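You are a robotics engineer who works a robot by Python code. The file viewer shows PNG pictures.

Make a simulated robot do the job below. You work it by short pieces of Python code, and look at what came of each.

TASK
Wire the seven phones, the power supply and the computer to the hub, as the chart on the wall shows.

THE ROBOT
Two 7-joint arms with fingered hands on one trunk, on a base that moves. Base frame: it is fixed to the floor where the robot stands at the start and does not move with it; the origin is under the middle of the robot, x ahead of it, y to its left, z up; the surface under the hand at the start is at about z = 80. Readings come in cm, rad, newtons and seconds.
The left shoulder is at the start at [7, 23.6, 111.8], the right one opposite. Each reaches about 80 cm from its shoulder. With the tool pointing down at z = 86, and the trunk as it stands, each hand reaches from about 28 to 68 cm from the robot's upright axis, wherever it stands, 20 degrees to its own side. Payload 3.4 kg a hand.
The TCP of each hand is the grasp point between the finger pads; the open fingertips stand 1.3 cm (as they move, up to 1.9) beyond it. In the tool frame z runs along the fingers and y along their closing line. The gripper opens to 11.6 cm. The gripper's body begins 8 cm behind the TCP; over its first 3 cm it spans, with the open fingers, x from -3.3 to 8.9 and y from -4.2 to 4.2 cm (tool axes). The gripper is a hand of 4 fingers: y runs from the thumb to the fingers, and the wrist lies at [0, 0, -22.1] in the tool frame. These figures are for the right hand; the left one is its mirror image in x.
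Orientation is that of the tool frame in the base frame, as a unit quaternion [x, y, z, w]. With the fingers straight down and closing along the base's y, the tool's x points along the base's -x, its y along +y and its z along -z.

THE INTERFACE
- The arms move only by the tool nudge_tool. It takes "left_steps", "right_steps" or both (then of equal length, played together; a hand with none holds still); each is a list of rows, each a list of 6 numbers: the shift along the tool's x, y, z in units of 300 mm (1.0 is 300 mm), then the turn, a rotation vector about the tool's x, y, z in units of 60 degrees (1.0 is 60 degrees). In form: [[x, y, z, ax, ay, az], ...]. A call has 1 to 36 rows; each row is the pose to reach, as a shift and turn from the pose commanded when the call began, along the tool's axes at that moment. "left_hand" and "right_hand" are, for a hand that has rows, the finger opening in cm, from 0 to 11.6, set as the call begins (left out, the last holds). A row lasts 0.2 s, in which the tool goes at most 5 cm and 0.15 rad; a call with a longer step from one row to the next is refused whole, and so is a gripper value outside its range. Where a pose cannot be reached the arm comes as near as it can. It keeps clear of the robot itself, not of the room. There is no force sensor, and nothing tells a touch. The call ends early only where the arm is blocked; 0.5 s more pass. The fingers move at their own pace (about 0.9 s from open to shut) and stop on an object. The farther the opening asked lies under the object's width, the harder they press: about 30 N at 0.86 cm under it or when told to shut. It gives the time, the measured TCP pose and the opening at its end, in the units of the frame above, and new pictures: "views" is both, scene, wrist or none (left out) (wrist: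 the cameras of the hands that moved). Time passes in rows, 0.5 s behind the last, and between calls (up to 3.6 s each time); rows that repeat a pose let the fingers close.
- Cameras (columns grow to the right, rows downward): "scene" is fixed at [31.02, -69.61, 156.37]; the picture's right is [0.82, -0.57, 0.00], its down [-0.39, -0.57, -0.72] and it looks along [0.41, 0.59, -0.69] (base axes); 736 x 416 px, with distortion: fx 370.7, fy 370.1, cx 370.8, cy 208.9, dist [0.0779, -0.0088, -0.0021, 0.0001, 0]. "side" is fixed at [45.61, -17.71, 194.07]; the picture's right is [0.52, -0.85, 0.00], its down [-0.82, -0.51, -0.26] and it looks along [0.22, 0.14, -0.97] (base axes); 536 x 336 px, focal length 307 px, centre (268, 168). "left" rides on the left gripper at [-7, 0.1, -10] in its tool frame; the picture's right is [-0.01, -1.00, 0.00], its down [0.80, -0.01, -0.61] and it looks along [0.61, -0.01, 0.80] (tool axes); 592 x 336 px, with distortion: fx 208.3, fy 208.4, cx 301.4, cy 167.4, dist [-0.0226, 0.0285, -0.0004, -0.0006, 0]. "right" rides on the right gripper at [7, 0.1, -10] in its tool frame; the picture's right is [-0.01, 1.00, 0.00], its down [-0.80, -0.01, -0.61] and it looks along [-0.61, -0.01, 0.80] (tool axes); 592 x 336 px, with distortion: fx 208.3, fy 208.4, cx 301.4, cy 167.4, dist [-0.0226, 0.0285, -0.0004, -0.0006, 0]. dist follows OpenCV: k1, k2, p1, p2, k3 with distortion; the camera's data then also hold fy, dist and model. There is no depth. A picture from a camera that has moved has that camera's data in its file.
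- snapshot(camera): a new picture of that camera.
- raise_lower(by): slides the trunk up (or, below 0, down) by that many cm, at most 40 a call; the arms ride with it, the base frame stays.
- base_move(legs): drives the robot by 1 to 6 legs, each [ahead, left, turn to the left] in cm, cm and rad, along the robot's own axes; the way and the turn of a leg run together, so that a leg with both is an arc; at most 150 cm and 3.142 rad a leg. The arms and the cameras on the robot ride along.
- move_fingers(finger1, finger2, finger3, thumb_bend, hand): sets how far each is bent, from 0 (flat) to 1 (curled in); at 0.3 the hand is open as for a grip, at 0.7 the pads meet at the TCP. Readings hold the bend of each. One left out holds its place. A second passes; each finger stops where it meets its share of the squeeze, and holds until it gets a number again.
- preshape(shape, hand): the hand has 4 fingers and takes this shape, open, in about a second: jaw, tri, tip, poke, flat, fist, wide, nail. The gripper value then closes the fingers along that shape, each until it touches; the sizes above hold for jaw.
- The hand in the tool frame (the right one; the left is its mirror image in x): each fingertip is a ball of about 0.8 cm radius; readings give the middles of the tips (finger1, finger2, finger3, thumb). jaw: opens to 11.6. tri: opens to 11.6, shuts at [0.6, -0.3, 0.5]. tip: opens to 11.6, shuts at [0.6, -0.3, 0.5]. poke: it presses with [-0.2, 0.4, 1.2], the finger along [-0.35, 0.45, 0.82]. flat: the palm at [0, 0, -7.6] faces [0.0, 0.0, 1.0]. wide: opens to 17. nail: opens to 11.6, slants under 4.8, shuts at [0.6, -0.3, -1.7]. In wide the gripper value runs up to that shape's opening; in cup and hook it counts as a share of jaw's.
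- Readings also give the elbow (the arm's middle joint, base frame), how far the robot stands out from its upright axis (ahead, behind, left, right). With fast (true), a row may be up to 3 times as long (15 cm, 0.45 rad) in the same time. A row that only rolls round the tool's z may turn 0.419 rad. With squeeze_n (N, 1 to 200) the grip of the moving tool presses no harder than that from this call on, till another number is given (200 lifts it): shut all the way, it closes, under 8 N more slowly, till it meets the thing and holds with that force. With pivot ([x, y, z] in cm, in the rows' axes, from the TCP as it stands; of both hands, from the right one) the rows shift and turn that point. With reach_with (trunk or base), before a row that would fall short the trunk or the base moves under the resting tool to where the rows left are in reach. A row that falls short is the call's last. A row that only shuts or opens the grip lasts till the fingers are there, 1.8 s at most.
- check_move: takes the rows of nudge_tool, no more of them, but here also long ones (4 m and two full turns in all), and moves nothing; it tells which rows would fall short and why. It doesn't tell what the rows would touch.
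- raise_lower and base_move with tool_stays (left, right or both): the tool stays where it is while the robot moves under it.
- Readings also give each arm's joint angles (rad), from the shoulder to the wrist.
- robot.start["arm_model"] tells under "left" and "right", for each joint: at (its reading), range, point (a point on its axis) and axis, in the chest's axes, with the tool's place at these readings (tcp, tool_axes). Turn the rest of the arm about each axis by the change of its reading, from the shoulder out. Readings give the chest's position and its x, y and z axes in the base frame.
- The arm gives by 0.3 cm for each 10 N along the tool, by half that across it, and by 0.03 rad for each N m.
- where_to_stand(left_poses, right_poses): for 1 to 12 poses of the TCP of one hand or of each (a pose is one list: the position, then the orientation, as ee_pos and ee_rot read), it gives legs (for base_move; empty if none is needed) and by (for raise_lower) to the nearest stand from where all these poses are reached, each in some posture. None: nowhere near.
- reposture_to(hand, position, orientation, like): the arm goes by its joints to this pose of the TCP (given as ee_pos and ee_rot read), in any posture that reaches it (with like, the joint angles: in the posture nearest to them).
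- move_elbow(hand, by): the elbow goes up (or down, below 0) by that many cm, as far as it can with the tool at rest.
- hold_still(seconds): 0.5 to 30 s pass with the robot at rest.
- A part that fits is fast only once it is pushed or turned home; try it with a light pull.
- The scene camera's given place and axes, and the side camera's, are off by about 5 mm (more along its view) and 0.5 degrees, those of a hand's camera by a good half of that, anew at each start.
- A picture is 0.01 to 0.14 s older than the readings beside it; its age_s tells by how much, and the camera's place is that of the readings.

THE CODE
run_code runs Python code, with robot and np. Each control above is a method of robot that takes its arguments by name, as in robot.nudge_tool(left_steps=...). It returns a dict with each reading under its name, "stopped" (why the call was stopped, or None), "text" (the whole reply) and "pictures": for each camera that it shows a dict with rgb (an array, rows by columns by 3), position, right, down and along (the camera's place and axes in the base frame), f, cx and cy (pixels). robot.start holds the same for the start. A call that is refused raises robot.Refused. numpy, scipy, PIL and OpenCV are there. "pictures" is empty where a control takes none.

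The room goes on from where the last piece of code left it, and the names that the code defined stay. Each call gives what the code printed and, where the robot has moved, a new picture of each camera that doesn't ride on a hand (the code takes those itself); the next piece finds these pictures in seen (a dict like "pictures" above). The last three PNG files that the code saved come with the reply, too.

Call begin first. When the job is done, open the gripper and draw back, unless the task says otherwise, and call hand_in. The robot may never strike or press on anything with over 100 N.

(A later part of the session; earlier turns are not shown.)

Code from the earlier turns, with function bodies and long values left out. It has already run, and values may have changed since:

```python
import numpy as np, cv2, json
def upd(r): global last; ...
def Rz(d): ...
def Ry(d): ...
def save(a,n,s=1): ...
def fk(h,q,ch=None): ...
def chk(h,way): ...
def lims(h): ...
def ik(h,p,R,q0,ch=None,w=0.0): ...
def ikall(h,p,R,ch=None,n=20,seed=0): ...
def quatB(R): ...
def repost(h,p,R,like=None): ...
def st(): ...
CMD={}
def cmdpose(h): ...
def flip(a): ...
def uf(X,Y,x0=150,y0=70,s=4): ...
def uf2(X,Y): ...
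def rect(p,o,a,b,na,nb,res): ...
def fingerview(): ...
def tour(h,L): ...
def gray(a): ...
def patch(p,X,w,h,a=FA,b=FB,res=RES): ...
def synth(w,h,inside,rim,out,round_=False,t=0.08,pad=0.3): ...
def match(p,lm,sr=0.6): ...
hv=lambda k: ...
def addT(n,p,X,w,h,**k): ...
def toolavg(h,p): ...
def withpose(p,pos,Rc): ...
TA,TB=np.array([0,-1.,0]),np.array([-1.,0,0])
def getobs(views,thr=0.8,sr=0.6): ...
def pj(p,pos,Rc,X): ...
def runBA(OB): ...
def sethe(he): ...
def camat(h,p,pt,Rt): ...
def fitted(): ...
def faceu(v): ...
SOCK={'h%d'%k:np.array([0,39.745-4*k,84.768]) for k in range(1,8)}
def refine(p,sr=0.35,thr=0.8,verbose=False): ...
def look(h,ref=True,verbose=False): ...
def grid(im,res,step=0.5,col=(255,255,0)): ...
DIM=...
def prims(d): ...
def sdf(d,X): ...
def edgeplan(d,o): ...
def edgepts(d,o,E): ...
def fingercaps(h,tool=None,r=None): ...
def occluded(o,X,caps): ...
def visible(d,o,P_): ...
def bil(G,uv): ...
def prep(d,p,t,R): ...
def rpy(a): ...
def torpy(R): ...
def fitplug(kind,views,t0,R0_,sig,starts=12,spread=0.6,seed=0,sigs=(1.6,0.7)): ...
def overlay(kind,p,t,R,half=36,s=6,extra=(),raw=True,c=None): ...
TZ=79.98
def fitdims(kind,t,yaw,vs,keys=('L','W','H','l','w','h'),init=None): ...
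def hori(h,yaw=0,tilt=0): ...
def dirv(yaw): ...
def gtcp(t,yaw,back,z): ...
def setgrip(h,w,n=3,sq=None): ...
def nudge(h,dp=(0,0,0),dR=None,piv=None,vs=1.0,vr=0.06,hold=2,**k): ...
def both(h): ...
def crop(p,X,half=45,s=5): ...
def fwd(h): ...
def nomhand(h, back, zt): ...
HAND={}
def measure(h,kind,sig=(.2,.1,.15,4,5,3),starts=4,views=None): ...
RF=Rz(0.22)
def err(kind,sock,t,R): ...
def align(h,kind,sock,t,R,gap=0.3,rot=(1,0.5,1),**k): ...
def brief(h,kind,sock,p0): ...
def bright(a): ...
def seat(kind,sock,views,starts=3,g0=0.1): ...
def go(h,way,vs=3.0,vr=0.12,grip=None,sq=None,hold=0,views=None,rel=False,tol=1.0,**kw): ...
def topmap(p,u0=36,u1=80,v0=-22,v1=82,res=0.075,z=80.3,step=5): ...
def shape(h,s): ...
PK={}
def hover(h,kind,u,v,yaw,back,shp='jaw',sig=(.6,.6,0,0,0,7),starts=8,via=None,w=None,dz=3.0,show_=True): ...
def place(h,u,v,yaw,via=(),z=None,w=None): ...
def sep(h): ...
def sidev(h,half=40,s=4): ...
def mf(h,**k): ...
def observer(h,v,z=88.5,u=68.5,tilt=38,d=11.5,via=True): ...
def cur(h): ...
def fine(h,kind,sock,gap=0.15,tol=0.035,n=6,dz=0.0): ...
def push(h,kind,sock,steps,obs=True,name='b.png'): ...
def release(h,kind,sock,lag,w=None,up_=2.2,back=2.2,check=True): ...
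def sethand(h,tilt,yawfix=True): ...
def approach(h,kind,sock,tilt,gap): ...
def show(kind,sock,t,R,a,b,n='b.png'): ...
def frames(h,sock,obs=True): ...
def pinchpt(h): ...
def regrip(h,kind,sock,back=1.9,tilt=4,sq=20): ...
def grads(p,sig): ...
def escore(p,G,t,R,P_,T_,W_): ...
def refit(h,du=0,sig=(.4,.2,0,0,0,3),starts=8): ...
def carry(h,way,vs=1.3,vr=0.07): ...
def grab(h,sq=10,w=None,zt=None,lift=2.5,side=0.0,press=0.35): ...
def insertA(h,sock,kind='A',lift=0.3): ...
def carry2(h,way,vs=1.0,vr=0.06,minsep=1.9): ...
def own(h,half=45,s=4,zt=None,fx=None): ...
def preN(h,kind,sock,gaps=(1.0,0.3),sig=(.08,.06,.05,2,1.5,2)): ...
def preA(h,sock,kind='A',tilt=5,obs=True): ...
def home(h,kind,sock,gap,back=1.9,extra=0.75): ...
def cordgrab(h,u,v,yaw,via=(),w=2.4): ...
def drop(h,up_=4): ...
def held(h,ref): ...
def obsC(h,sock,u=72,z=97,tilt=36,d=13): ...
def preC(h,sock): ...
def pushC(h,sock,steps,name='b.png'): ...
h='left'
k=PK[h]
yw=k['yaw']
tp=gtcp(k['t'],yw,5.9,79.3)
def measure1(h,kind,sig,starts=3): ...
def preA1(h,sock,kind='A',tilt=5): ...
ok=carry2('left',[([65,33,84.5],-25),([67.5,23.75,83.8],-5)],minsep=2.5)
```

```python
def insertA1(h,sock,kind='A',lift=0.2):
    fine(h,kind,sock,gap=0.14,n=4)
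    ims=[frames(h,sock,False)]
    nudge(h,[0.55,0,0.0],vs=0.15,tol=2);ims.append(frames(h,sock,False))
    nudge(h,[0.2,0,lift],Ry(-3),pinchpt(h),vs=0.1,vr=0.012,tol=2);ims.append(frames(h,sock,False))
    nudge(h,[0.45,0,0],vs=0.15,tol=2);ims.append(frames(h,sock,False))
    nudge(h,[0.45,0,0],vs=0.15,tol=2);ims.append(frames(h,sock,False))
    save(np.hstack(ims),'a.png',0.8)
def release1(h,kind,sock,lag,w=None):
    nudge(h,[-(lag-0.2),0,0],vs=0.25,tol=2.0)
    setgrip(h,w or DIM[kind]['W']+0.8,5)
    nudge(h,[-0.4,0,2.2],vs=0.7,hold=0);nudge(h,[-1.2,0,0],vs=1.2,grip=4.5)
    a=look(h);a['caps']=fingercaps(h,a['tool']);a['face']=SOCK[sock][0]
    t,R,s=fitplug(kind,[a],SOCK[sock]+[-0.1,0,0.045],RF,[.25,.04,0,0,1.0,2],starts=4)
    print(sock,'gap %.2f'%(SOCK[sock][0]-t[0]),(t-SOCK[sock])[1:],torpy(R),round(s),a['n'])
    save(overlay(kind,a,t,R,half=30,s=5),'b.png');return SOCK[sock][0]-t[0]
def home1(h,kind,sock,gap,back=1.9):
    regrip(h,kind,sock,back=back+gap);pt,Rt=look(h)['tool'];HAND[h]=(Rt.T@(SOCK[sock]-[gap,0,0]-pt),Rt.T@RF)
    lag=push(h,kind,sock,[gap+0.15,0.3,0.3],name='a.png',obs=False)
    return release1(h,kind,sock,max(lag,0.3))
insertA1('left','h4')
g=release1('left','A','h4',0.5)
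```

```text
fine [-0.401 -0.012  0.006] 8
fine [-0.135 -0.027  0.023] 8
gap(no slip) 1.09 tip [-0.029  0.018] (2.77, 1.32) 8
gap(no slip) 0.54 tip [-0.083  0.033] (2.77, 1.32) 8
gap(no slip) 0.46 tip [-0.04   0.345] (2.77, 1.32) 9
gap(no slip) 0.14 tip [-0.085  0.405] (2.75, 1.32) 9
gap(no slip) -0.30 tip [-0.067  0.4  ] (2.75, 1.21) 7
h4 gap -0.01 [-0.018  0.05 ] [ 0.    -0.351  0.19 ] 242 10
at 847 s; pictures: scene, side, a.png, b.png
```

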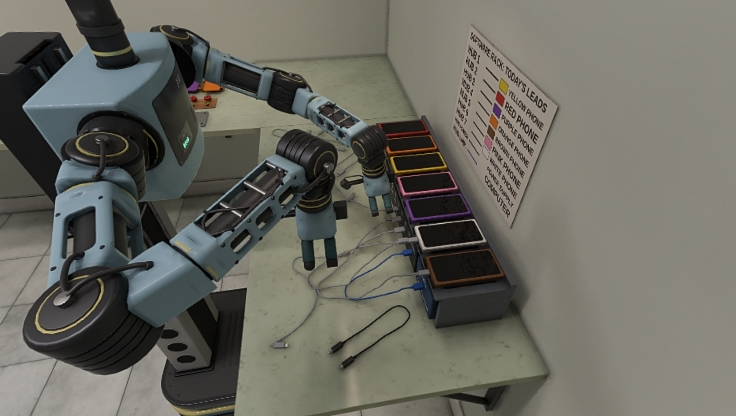

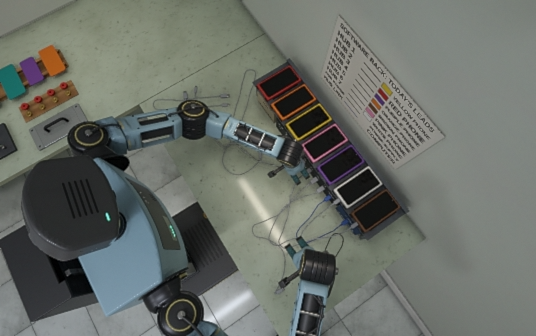

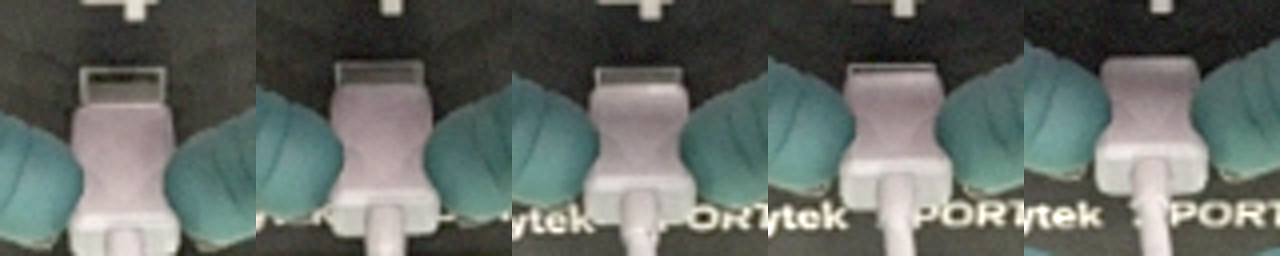

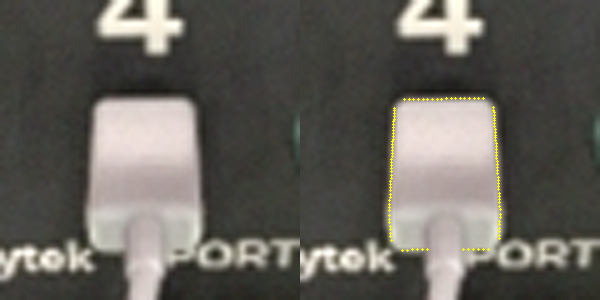

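```python
MK=np.zeros((336,592),np.uint8)
cv2.fillPoly(MK,[np.array([(240,82),(352,82),(360,115),(440,180),(450,222),(591,222),(591,335),(0,335),(0,222),(142,222),(152,180),(232,115)],np.int32)],255)
MK=flip(MK)
def mosaic(views,u0,u1,v0,v1,res=0.05,z=80.3):
    best=None
    for p in views:
        q=dict(p);yy,xx=np.mgrid[0:336,0:592];wt=(MK>0)*(255-np.hypot(xx-296,(yy-110)*1.0)*0.6);q['rgb']=np.dstack([wt]*3).astype(np.uint8)
        n=(int((v1-v0)/res),int((u1-u0)/res));w=cv2.erode(rect(q,[u1,v1,z],TA,TB,*n,res)[...,0],np.ones((5,5),np.uint8));im=topmap(p,u0,u1,v0,v1,res,z)
        if best is None: best,bw=im*(w>0)[...,None].astype(np.uint8),w
        else: m=w>bw;best[m]=im[m];bw=np.maximum(bw,w)
    best=np.ascontiguousarray(best)
    for u in np.arange(np.ceil(u0/5)*5,u1+.01,5): cv2.putText(best,'%g'%u,(2,int((u1-u)/res)+4),0,0.45,(255,255,0),1)
    for v in np.arange(np.ceil(v0/5)*5,v1+.01,5): cv2.putText(best,'%g'%v,(int((v1-v)/res)-8,best.shape[0]-4),0,0.45,(255,255,0),1)
    return best
def survey(h,pts,z=99,tilt=-12):
    shape(h,'wide');vs=[]
    for u,v in pts:
        go(h,([u,v,z],hori(h,0,tilt)),hold=2,grip=17);vs.append(look(h))
    return vs
go('left',([66,28,97],hori('left',0)))
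vs=survey('left',[(62,36),(62,62),(52,64),(52,40)],z=98)
save(mosaic(vs,37,84,14,84,0.055),'a.png')
```

```text
at 857 s; pictures: scene, side, a.png
```

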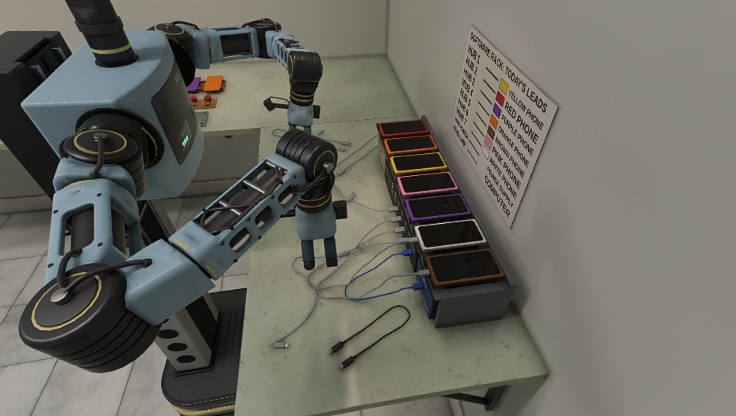

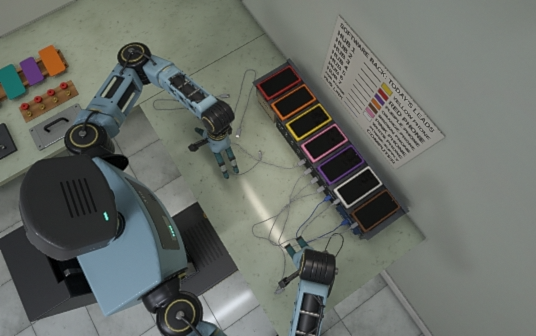

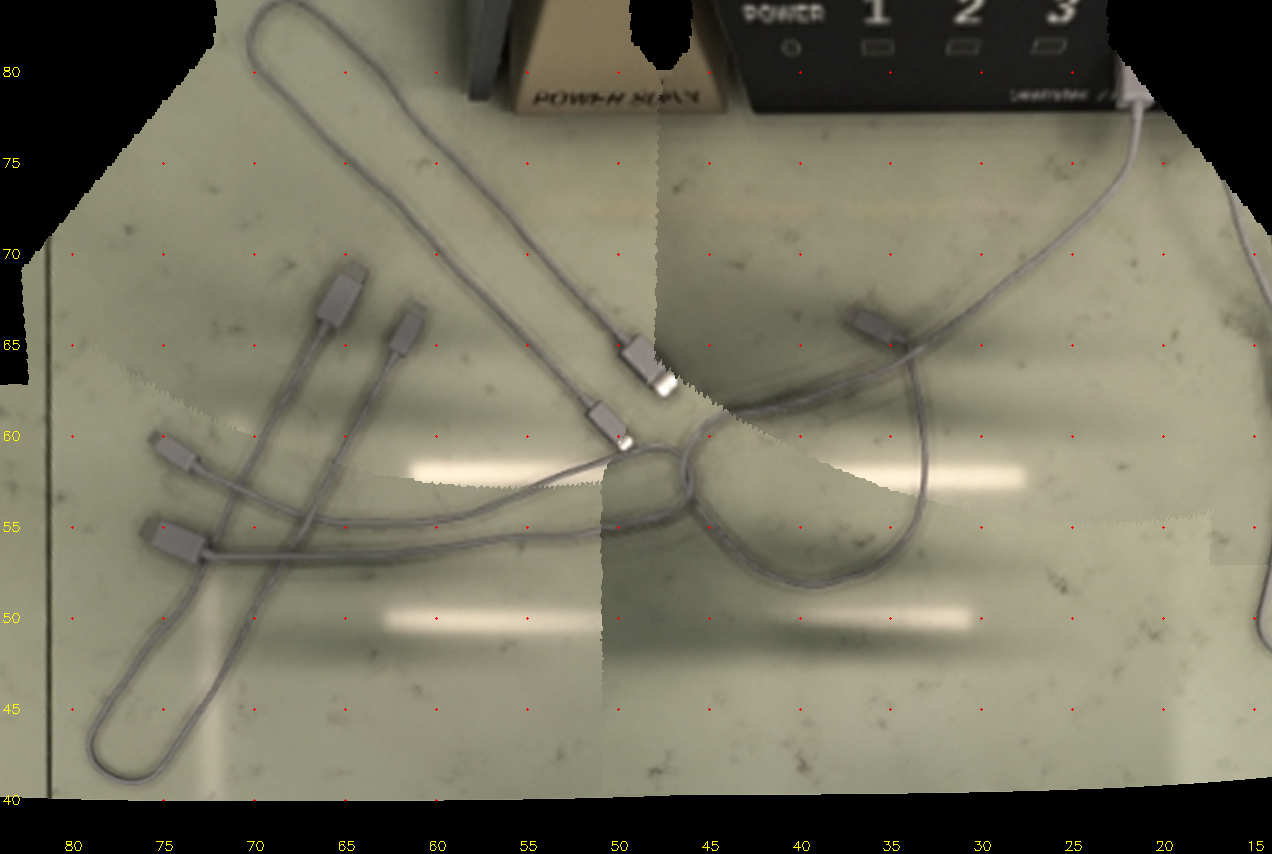

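```python
h='left'
ims=cordgrab(h,59,33.15,3,via=[([57,34,90],hori(h,3))])
go(h,[([54,32.5,80.4],hori(h,3)),([49.5,32,80.6],hori(h,0))],vs=0.7,hold=1);ims.append(own(h,90,2)[:350,:350])
go(h,[([48,31,88],hori(h,-35)),([45,28,87],hori(h,-90))],vs=1.0,vr=0.09,hold=2);ims.append(own(h,90,2)[:350,:350])
go(h,[([44.3,30,83],hori(h,-95)),([44,33,79.9],hori(h,-95))],vs=0.7,hold=1)
drop(h)
save(np.hstack(ims),'a.png')
go(h,([45,29,90],hori(h,-90)),grip=8,hold=2)
a=look(h);save(topmap(a,36,62,12,42,0.05,step=2),'b.png')
```

```text
at 881 s; pictures: scene, side, a.png, b.png
```

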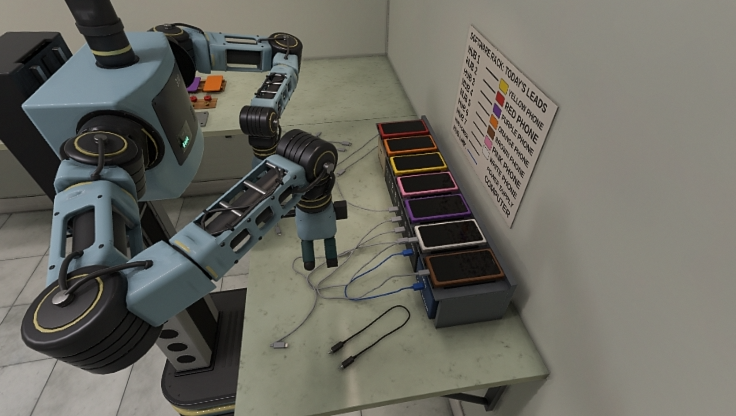

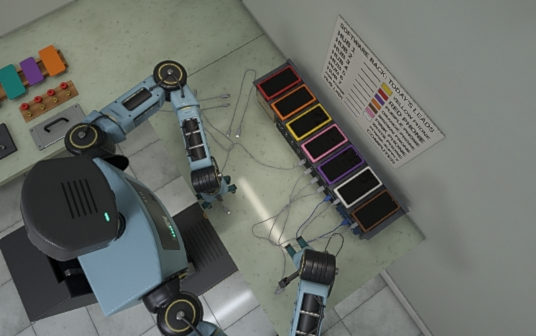

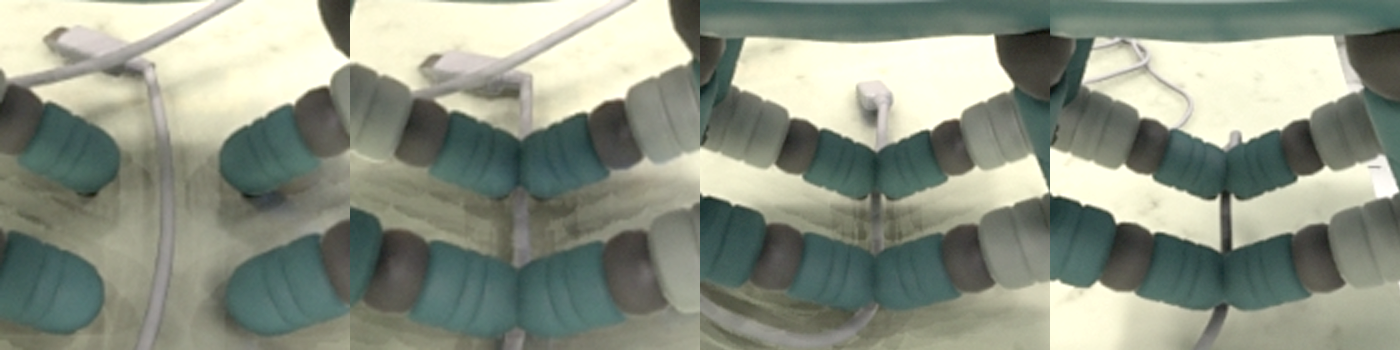

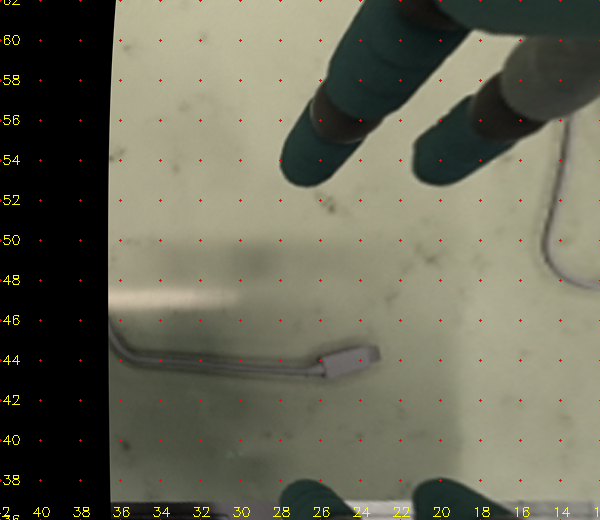

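```python
print(chk('left',[([58,45,92],hori('left',-100)),([66,50.5,85],hori('left',-137)),([66,50.5,79.2],hori('left',-140))])[:300])
hover('left','A',63.3,47.9,-135,2.1,shp='nail',w=4.0,starts=8,via=[([58,45,92],hori('left',-100))],sig=(.5,.5,0,0,0,7))
```

```text
left hand would fall short: row 2, 3 (row 2: joint 7 at its end (1 is at the shoulder); short by 1.2 cm and 0.07 rad; another posture of the arm reaches the last pose; with reach_with the robot looks for a place from which the rows are in reach)
left fingertips at the last pose, as now bent (base fr
Traceback (most recent call last):
  File "code101", line 3, in <module>
    hover('left','A',63.3,47.9,-135,2.1,shp='nail',w=4.0,starts=8,via=[([58,45,92],hori('left',-100))],sig=(.5,.5,0,0,0,7))
    ~~~~~^^^^^^^^^^^^^^^^^^^^^^^^^^^^^^^^^^^^^^^^^^^^^^^^^^^^^^^^^^^^^^^^^^^^^^^^^^^^^^^^^^^^^^^^^^^^^^^^^^^^^^^^^^^^^^^^^^
  File "code35", line 8, in hover
    go(h,(via or [])+[(tp+[0,0,3],hori(h,yaw)),(tp,hori(h,yaw))],grip=w or 4.5,hold=3)
    ~~^^^^^^^^^^^^^^^^^^^^^^^^^^^^^^^^^^^^^^^^^^^^^^^^^^^^^^^^^^^^^^^^^^^^^^^^^^^^^^^^
  File "code33", line 15, in go
    raise RuntimeError('%s off by %.2f cm %.3f rad; %s'%(h,e,er,[l for l in r['text'].split('\n') if 'short' in l or 'block' in l or h+'_joint' in l]))
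RuntimeError: left off by 3.55 cm 0.052 rad; ['left_joint angles: [1.606, 0.883, -2.009, 1.74, 1.52, -1.154, -3.009]', 'left hand out of reach, approached as far as the arm can: row 13 (row 13: joint 7 at its end (1 is at the shoulder); short by 1.0 cm and 0.052 rad)']
at 885 s; pictures: scene, side
```

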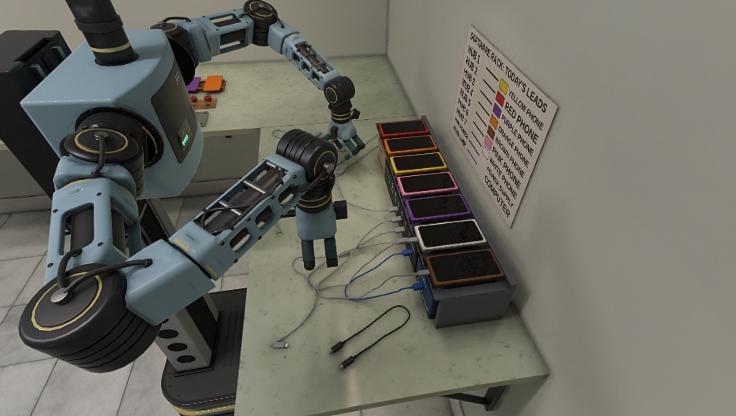

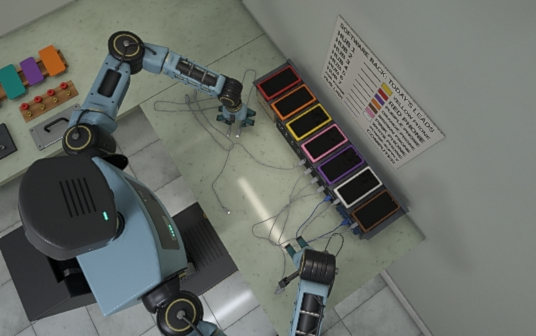

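```python
go('left',([62,42,96],hori('left',-100)))
upd(robot.base_move(legs=[[0,14,0]]));CMD.clear();st()
print(chk('left',[([66,50.5,85],hori('left',-137)),([66,50.5,79.2],hori('left',-142)),([67.5,27.75,83.8],hori('left',0)),([74,27.75,83.8],hori('left',0,8))])[:200])
```

```text
left [62.101 55.736 95.95 ] rpy [-0.207 -0.151 79.768] q [1.808, 0.77, -1.909, 1.939, 1.663, -1.351, -2.183] w 4.02
right [ 56.01   9.64 102.78] rpy [ 0.249 -0.062  0.03 ] q [1.244, 1.393, -1.068, 2.182, 1.628, -1.745, -0.798] w 4.03
chest [ 18.644  40.868 120.46 ] t 887.9
left hand would fall short: row 3, 4 (row 3: the arm would meet the robot's body; short by 0.8 cm and 0.087 rad; no clear posture reaches the last pose from here; it does with the base 10.0 cm ahead a
at 888 s; pictures: scene, side
```

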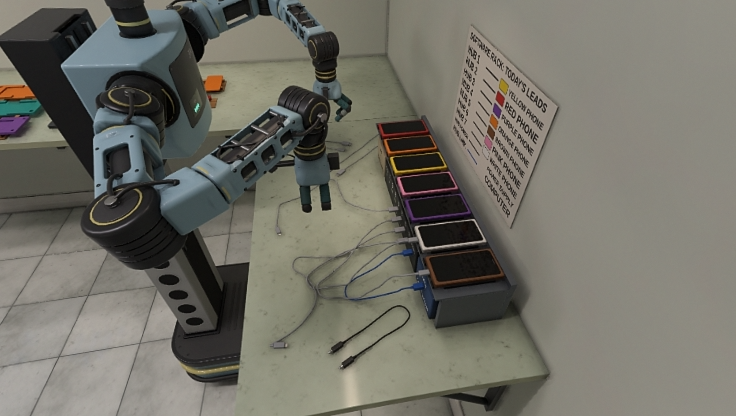

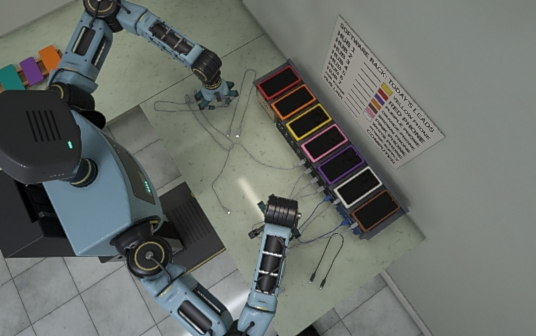

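```python
go('left',([58,74,102],hori('left',-30,5)))
tx=chk('right',[([60,38,95],hori('right',-70)),([66,50.5,85],hori('right',-137)),([66,50.5,79.2],hori('right',-142)),([58,36,86],hori('right',-70)),([67.5,27.75,83.8],hori('right',0)),([74,27.75,83.8],hori('right',0,8))]);print(tx[:300])
if tx.startswith('every'): hover('right','A',63.3,47.9,-135,2.1,shp='nail',w=4.0,starts=8,via=[([60,38,95],hori('right',-70))],sig=(.5,.5,0,0,0,7))
```

```text
every row is in reach
right fingertips at the last pose, as now bent (base frame): [[78.1, -2.9, 85.1], [81.5, -4.5, 85.7], [79.3, -9.2, 85.7], [75.8, -7.7, 85.0]]
found [63.536 48.17  80.38 ] -136.2 score 151 n 4
at 896 s; pictures: scene, side, a.png
```

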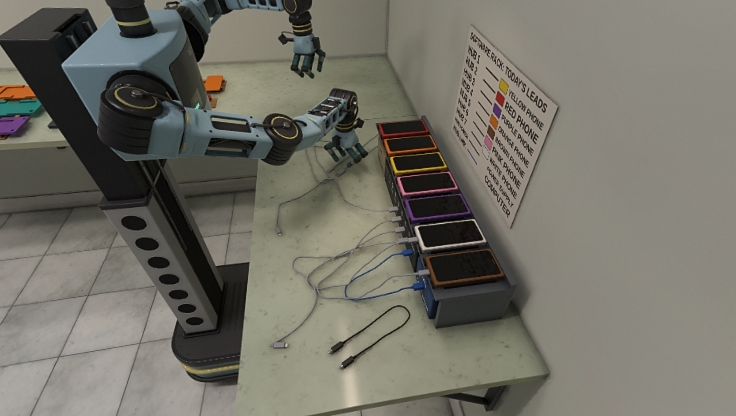

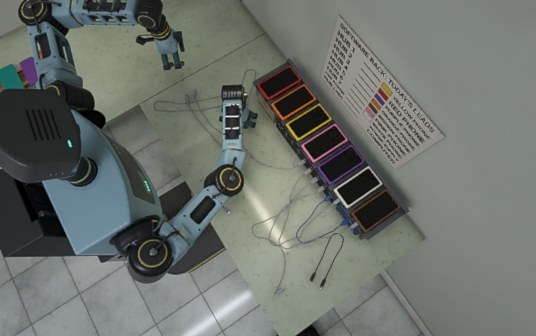

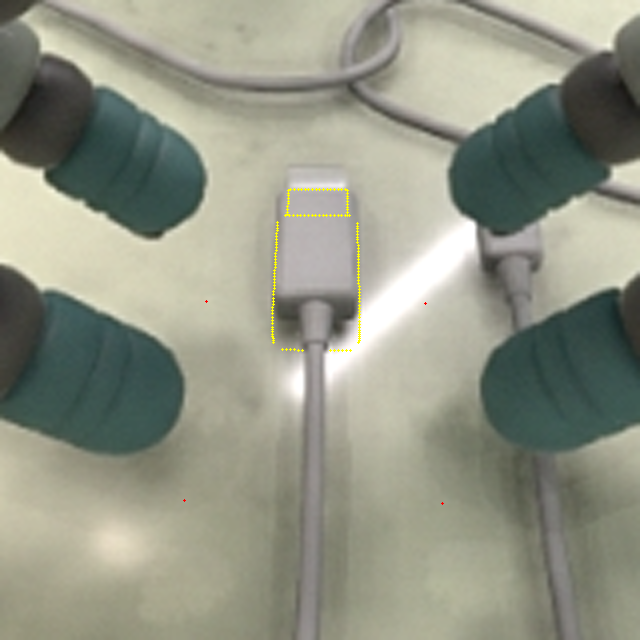

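```python
def hover(h,kind,u,v,yaw,back,shp='nail',sig=(.5,.5,0,0,0,6),starts=6,via=None,w=4.0,dz=3.0,show_=True):
    t=np.array([u,v,TZ+DIM[kind]['H']/2]);z=(81.4 if shp=='jaw' else 79.15)+dz
    shape(h,shp);tp=gtcp(t,yaw,back,z)
    go(h,(via or [])+[(tp+[0,0,3],hori(h,yaw)),(tp,hori(h,yaw))],grip=w,hold=3)
    a=look(h);a['caps']=fingercaps(h,a['tool'])
    t,R,s=fitplug(kind,[a],t,Rz(yaw),sig,starts=starts)
    c=[fitplug(kind,[a],t+R[:,0]*du,R,(.25,.15,0,0,0,3),starts=1) for du in(-.7,-.35,0,.35,.7)]
    t,R,s=max(c,key=lambda x:x[2]);yaw=torpy(R)[2]
    print('found',t,round(yaw,1),'scores',[round(x[2]) for x in c],'n',a['n'])
    PK[h]=dict(kind=kind,t=t,yaw=yaw,back=back,shp=shp,a=a)
    if show_:
        save(overlay(kind,a,t,R,half=80,s=3,raw=False,c=t+R@[-2.2,0,0],extra=[t+R@[-back-dx,sg*(DIM[kind]['W']/2+1.2),0.3] for dx in(0,3.8) for sg in(-1,1)]),'a.png')
    return t,yaw
refit('right',du=0.65,sig=(.2,.15,0,0,0,3),starts=4)
```

```text
[63.359 47.996 80.38 ] -136.1475486052185 141.53521260893078
at 896 s; pictures: a.png
```

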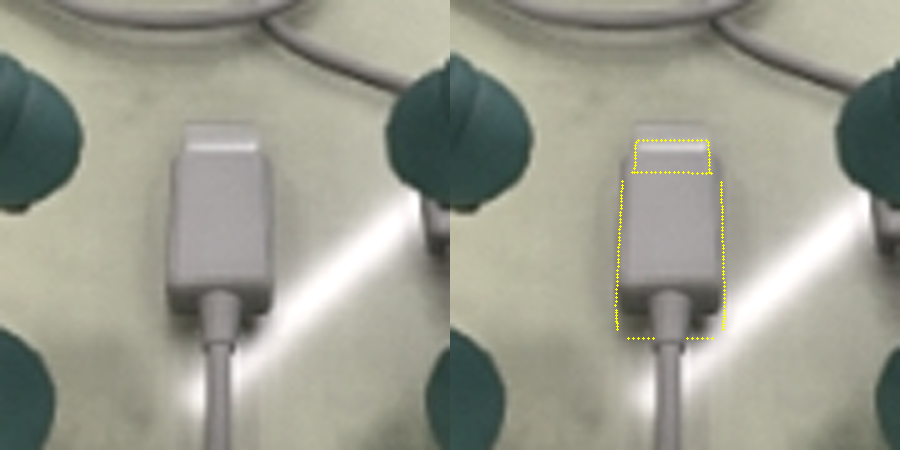

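```python
def grab(h,sq=10,w=None,zt=None,lift=2.5,side=0.0,press=0.35,sx=0.12):
    k=PK[h];a=k['a'];kind=k['kind'];zt=zt or (81.42 if k['shp']=='jaw' else 79.19)
    tp=gtcp(k['t'],k['yaw'],k['back'],zt+0.8)+dirv(k['yaw']+90)*side
    nudge(h,tp-a['tool'][0],hori(h,k['yaw'])@a['tool'][1].T,grip=w or DIM[kind]['W']+0.8)
    a=look(h);a['caps']=fingercaps(h,a['tool'])
    t,R,s=fitplug(kind,[a],k['t'],Rz(k['yaw']),(sx,.12,0,0,0,2),starts=1);yaw=torpy(R)[2]
    print('refit',Rz(k['yaw']).T@(t-k['t']),round(yaw-k['yaw'],1))
    tp=gtcp(t,yaw,k['back'],zt-press)+dirv(yaw+90)*side
    nudge(h,tp-a['tool'][0],hori(h,yaw)@a['tool'][1].T,vs=0.4)
    a0=look(h);print('down',a0['tool'][0]-tp-[0,0,press])
    i0=own(h,40)
    setgrip(h,0.0,8,sq=sq);s0=sep(h)
    i1=own(h,40)
    nudge(h,[0,0,lift+press],vs=0.6)
    print('sep',s0,sep(h))
    pt,Rt=a0['tool'];HAND[h]=(Rt.T@(t-pt),Rt.T@R);F=fwd(h);th=F.T@HAND[h][0]
    HAND[h]=(F@np.array([th[0],0,TZ+DIM[kind]['H']/2-zt]),HAND[h][1])
    PK[h]['ims']=[i0,i1,own(h,40)];save(np.hstack(PK[h]['ims']),'a.png')
k=PK['right'];k['t']=k['t']+dirv(k['yaw'])*0.43
grab('right',sq=10,lift=3,w=2.3,sx=0)
ok=carry2('right',[([61,44,85],-120),([58,36,85.5],-70),([63,29,85],-25),([67.5,27.75,83.8],0)],vs=1.3,vr=0.08,minsep=2.5)
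if ok: preA1('right','h3')
```

```text
refit [-0.     0.117  0.   ] -0.0
down [-0.155  0.037 -0.127]
sep (2.84, 1.23) (2.84, 1.21)
[61, 44, 85] (2.84, 1.21)
[58, 36, 85.5] (2.84, 1.21)
[63, 29, 85] (2.84, 1.21)
[67.5, 27.75, 83.8] (2.84, 1.21)
plug [75.696 27.779 84.707] rpy [-0.332 -5.457  0.623] inhand [4.033 0.019 1.221] [-0.144 -0.7    0.339] score 182 n 5
plug [76.373 27.765 84.666] rpy [-0.017 -5.458  0.005] inhand [4.032 0.021 1.221] [-0.248 -0.7    0.311] score 171 n 5
[-0.421  0.02  -0.024] (2.84, 1.21)
at 914 s; pictures: scene, side, a.png, b.png
```

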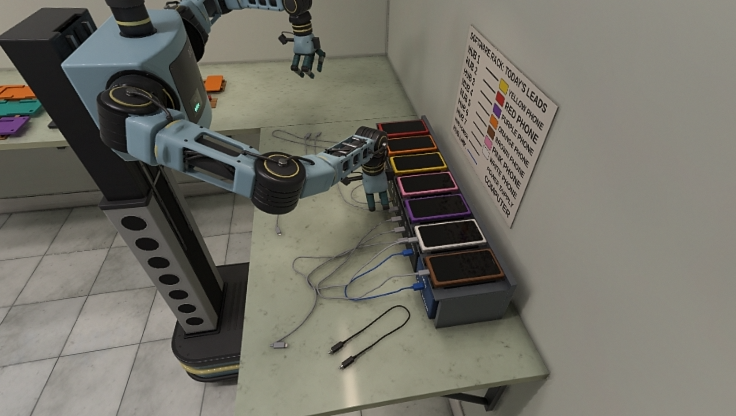

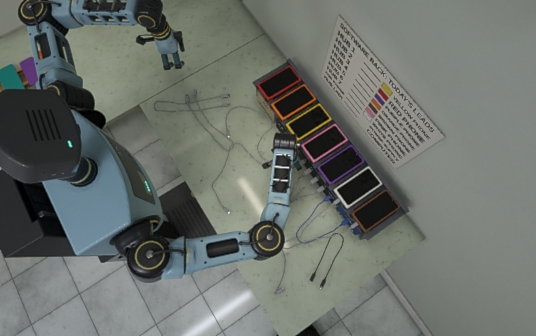

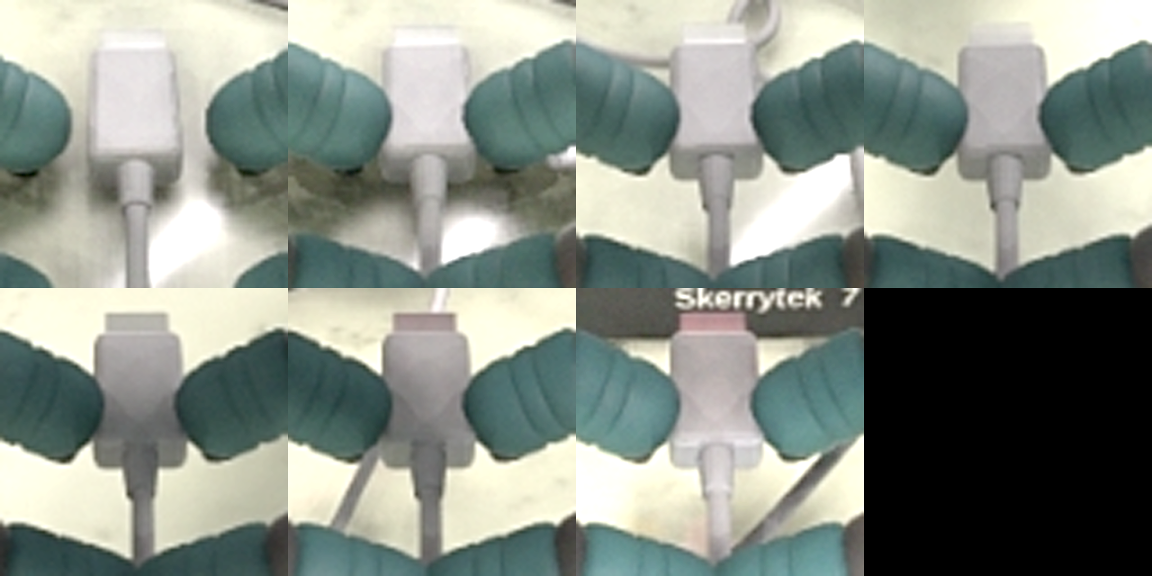

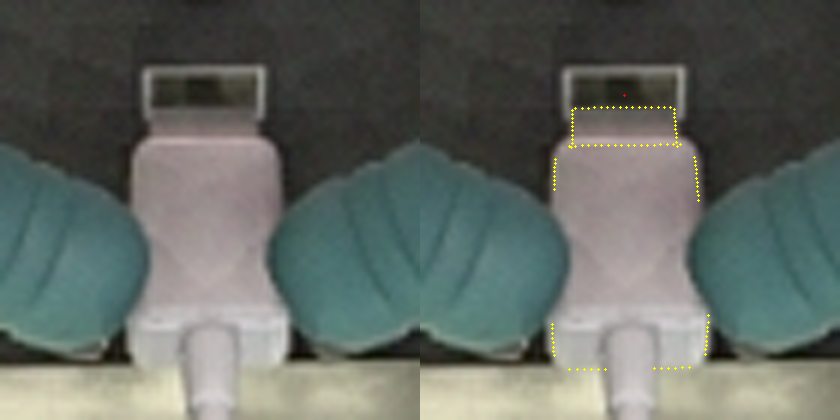

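```python
insertA1('right','h3')
g=release1('right','A','h3',0.5)
if g>0.09: g=home1('right','A','h3',g)
go('right',[([66,28,97],hori('right',0)),([58,12,103],hori('right',0))])
vs=survey('left',[(54,68),(62,66),(62,42),(52,44)],z=98)
save(mosaic(vs,37,84,14,84,0.06),'c.png')
```

```text
fine [-0.421  0.019 -0.024] 4
fine [-0.135 -0.056  0.038] 10
fine [-0.119  0.035 -0.022] 7
fine [-0.123  0.045 -0.022] 7
gap(no slip) 1.11 tip [-0.048  0.024] (2.84, 1.21) 6
gap(no slip) 0.61 tip [-0.063  0.032] (2.84, 1.21) 12
gap(no slip) 0.42 tip [-0.078  0.416] (2.84, 1.21) 5
gap(no slip) 0.13 tip [-0.037  0.398] (2.68, 1.21) 4
gap(no slip) -0.14 tip [-0.002  0.519] (2.56, 1.21) 8
h3 gap 0.37 [-0.027  0.049] [-0.    -0.321  0.15 ] 233 11
regrip err [-0.013 -0.008 -0.01 ]
(2.59, 1.01)
gap(no slip) 0.05 lag 0.20 [0.028 0.052] (2.59, 1.11) 6
gap(no slip) -0.14 lag 0.31 [0.026 0.059] (2.59, 1.11) 7
gap(no slip) -0.20 lag 0.55 [0.035 0.04 ] (2.59, 1.11) 6
h3 gap -0.03 [-0.016  0.046] [ 0.    -0.086  0.483] 189 7
at 955 s; pictures: scene, side, a.png, b.png, c.png
```

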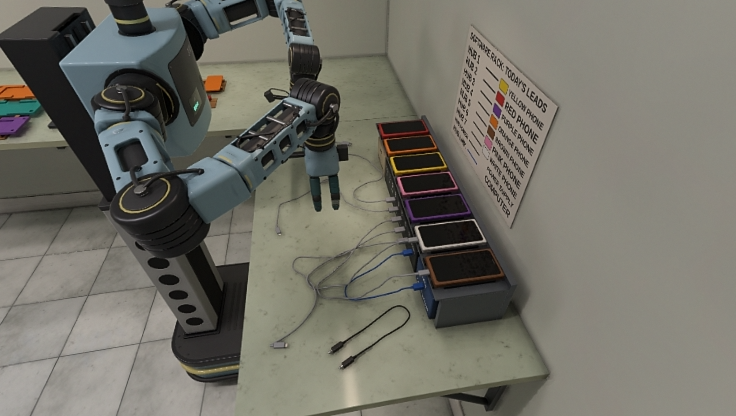

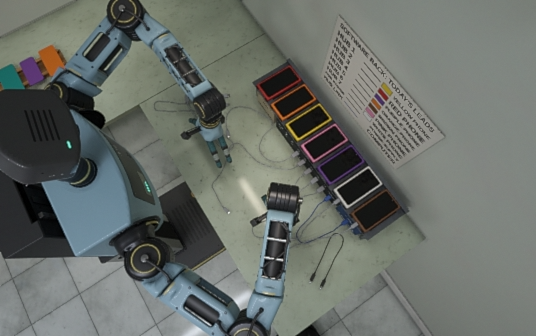

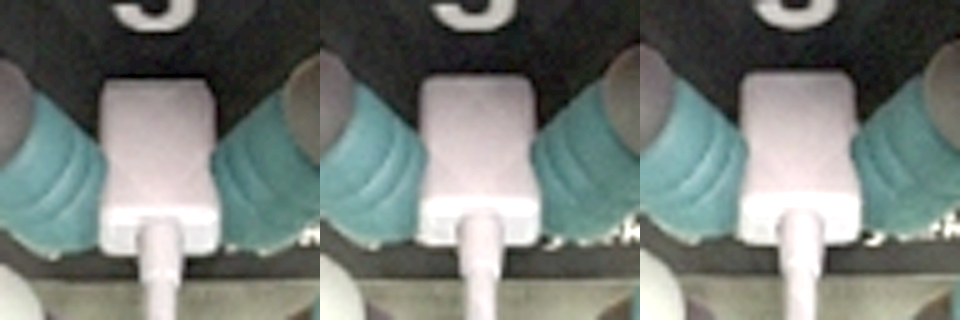

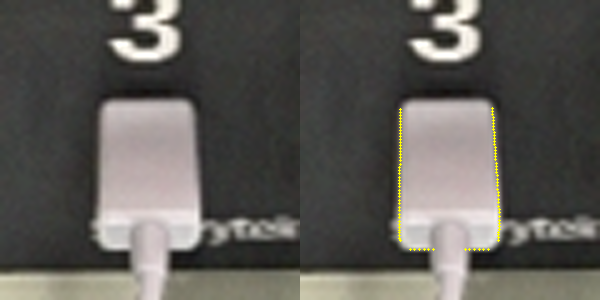

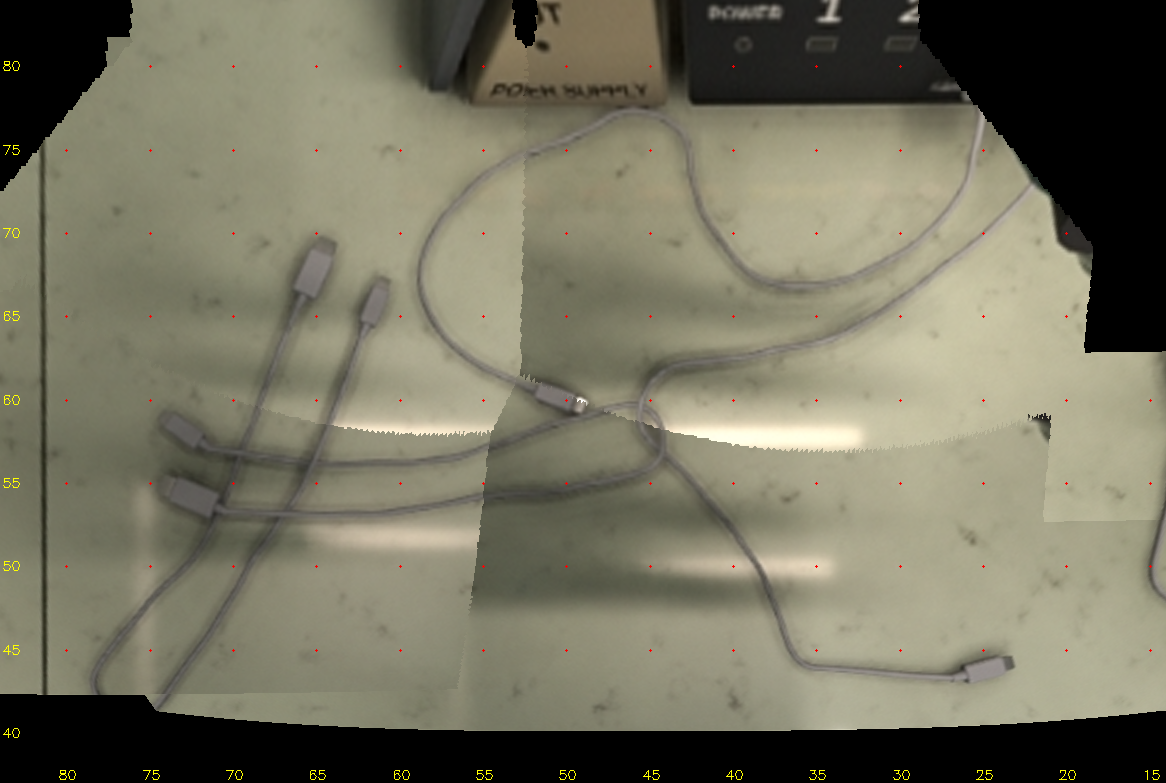

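```python
go('left',([58,66,102],hori('left',-30,5)))
vs=survey('right',[(60,8),(50,12),(50,-6)],z=99)
save(mosaic(vs,37,80,-22,34,0.06),'c.png')
```

```text
at 963 s; pictures: scene, side, c.png
```

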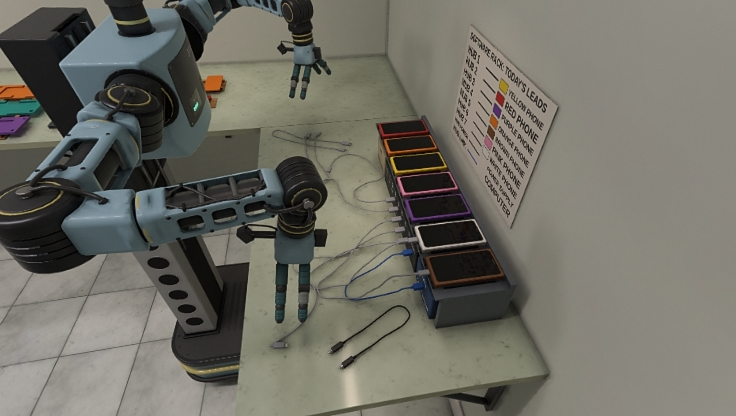

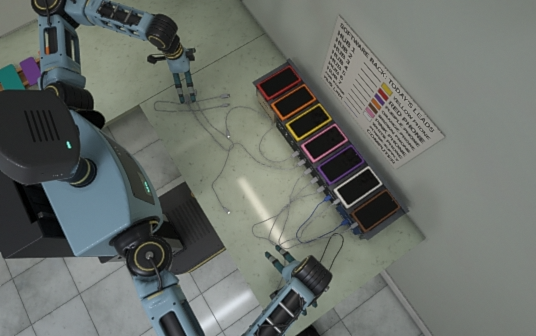

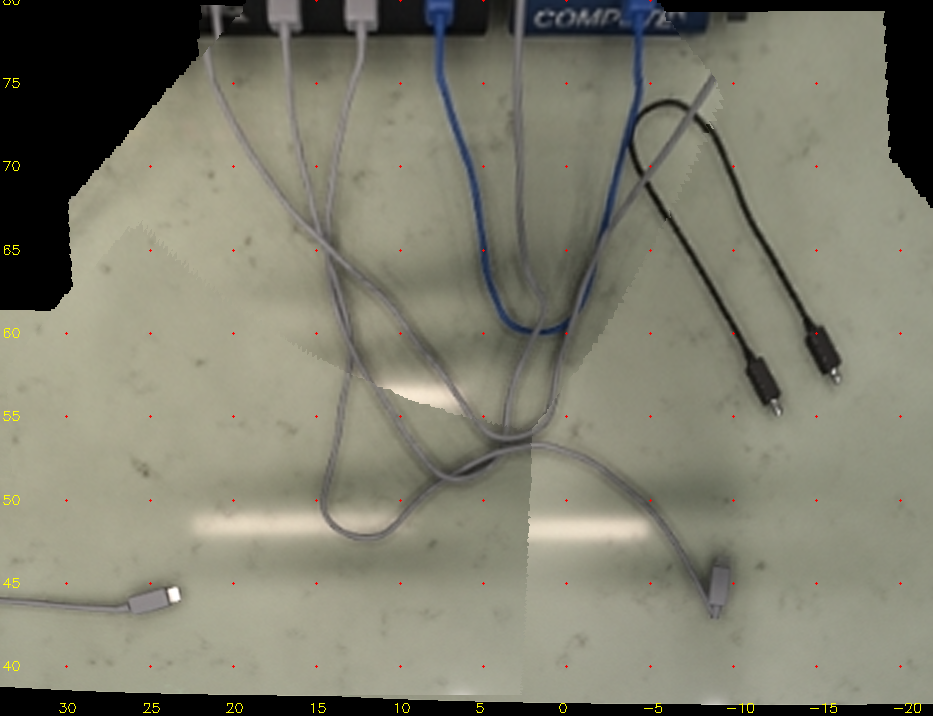

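```python
h='right'
ims=cordgrab(h,50.0,-4.7,-133,via=[([51,-4,92],hori(h,-100))])
go(h,[([49,-5.5,85],hori(h,-125)),([49,-8,90],hori(h,-105))],vs=1.0,hold=3);ims.append(own(h,90,2)[:350,:350])
go(h,[([48.7,-7,85],hori(h,-100)),([49,-4,81.5],hori(h,-100)),([49.3,-1.5,80.0],hori(h,-100))],vs=0.7,hold=1);ims.append(own(h,90,2)[:350,:350])
drop(h)
save(np.hstack(ims),'a.png',0.8)
go(h,([48.5,-7,86],hori(h,-100)),grip=7,hold=2)
a=look(h);save(topmap(a,38,58,-20,2,0.05,step=2),'b.png')
```

```text
at 986 s; pictures: scene, side, a.png, b.png
```

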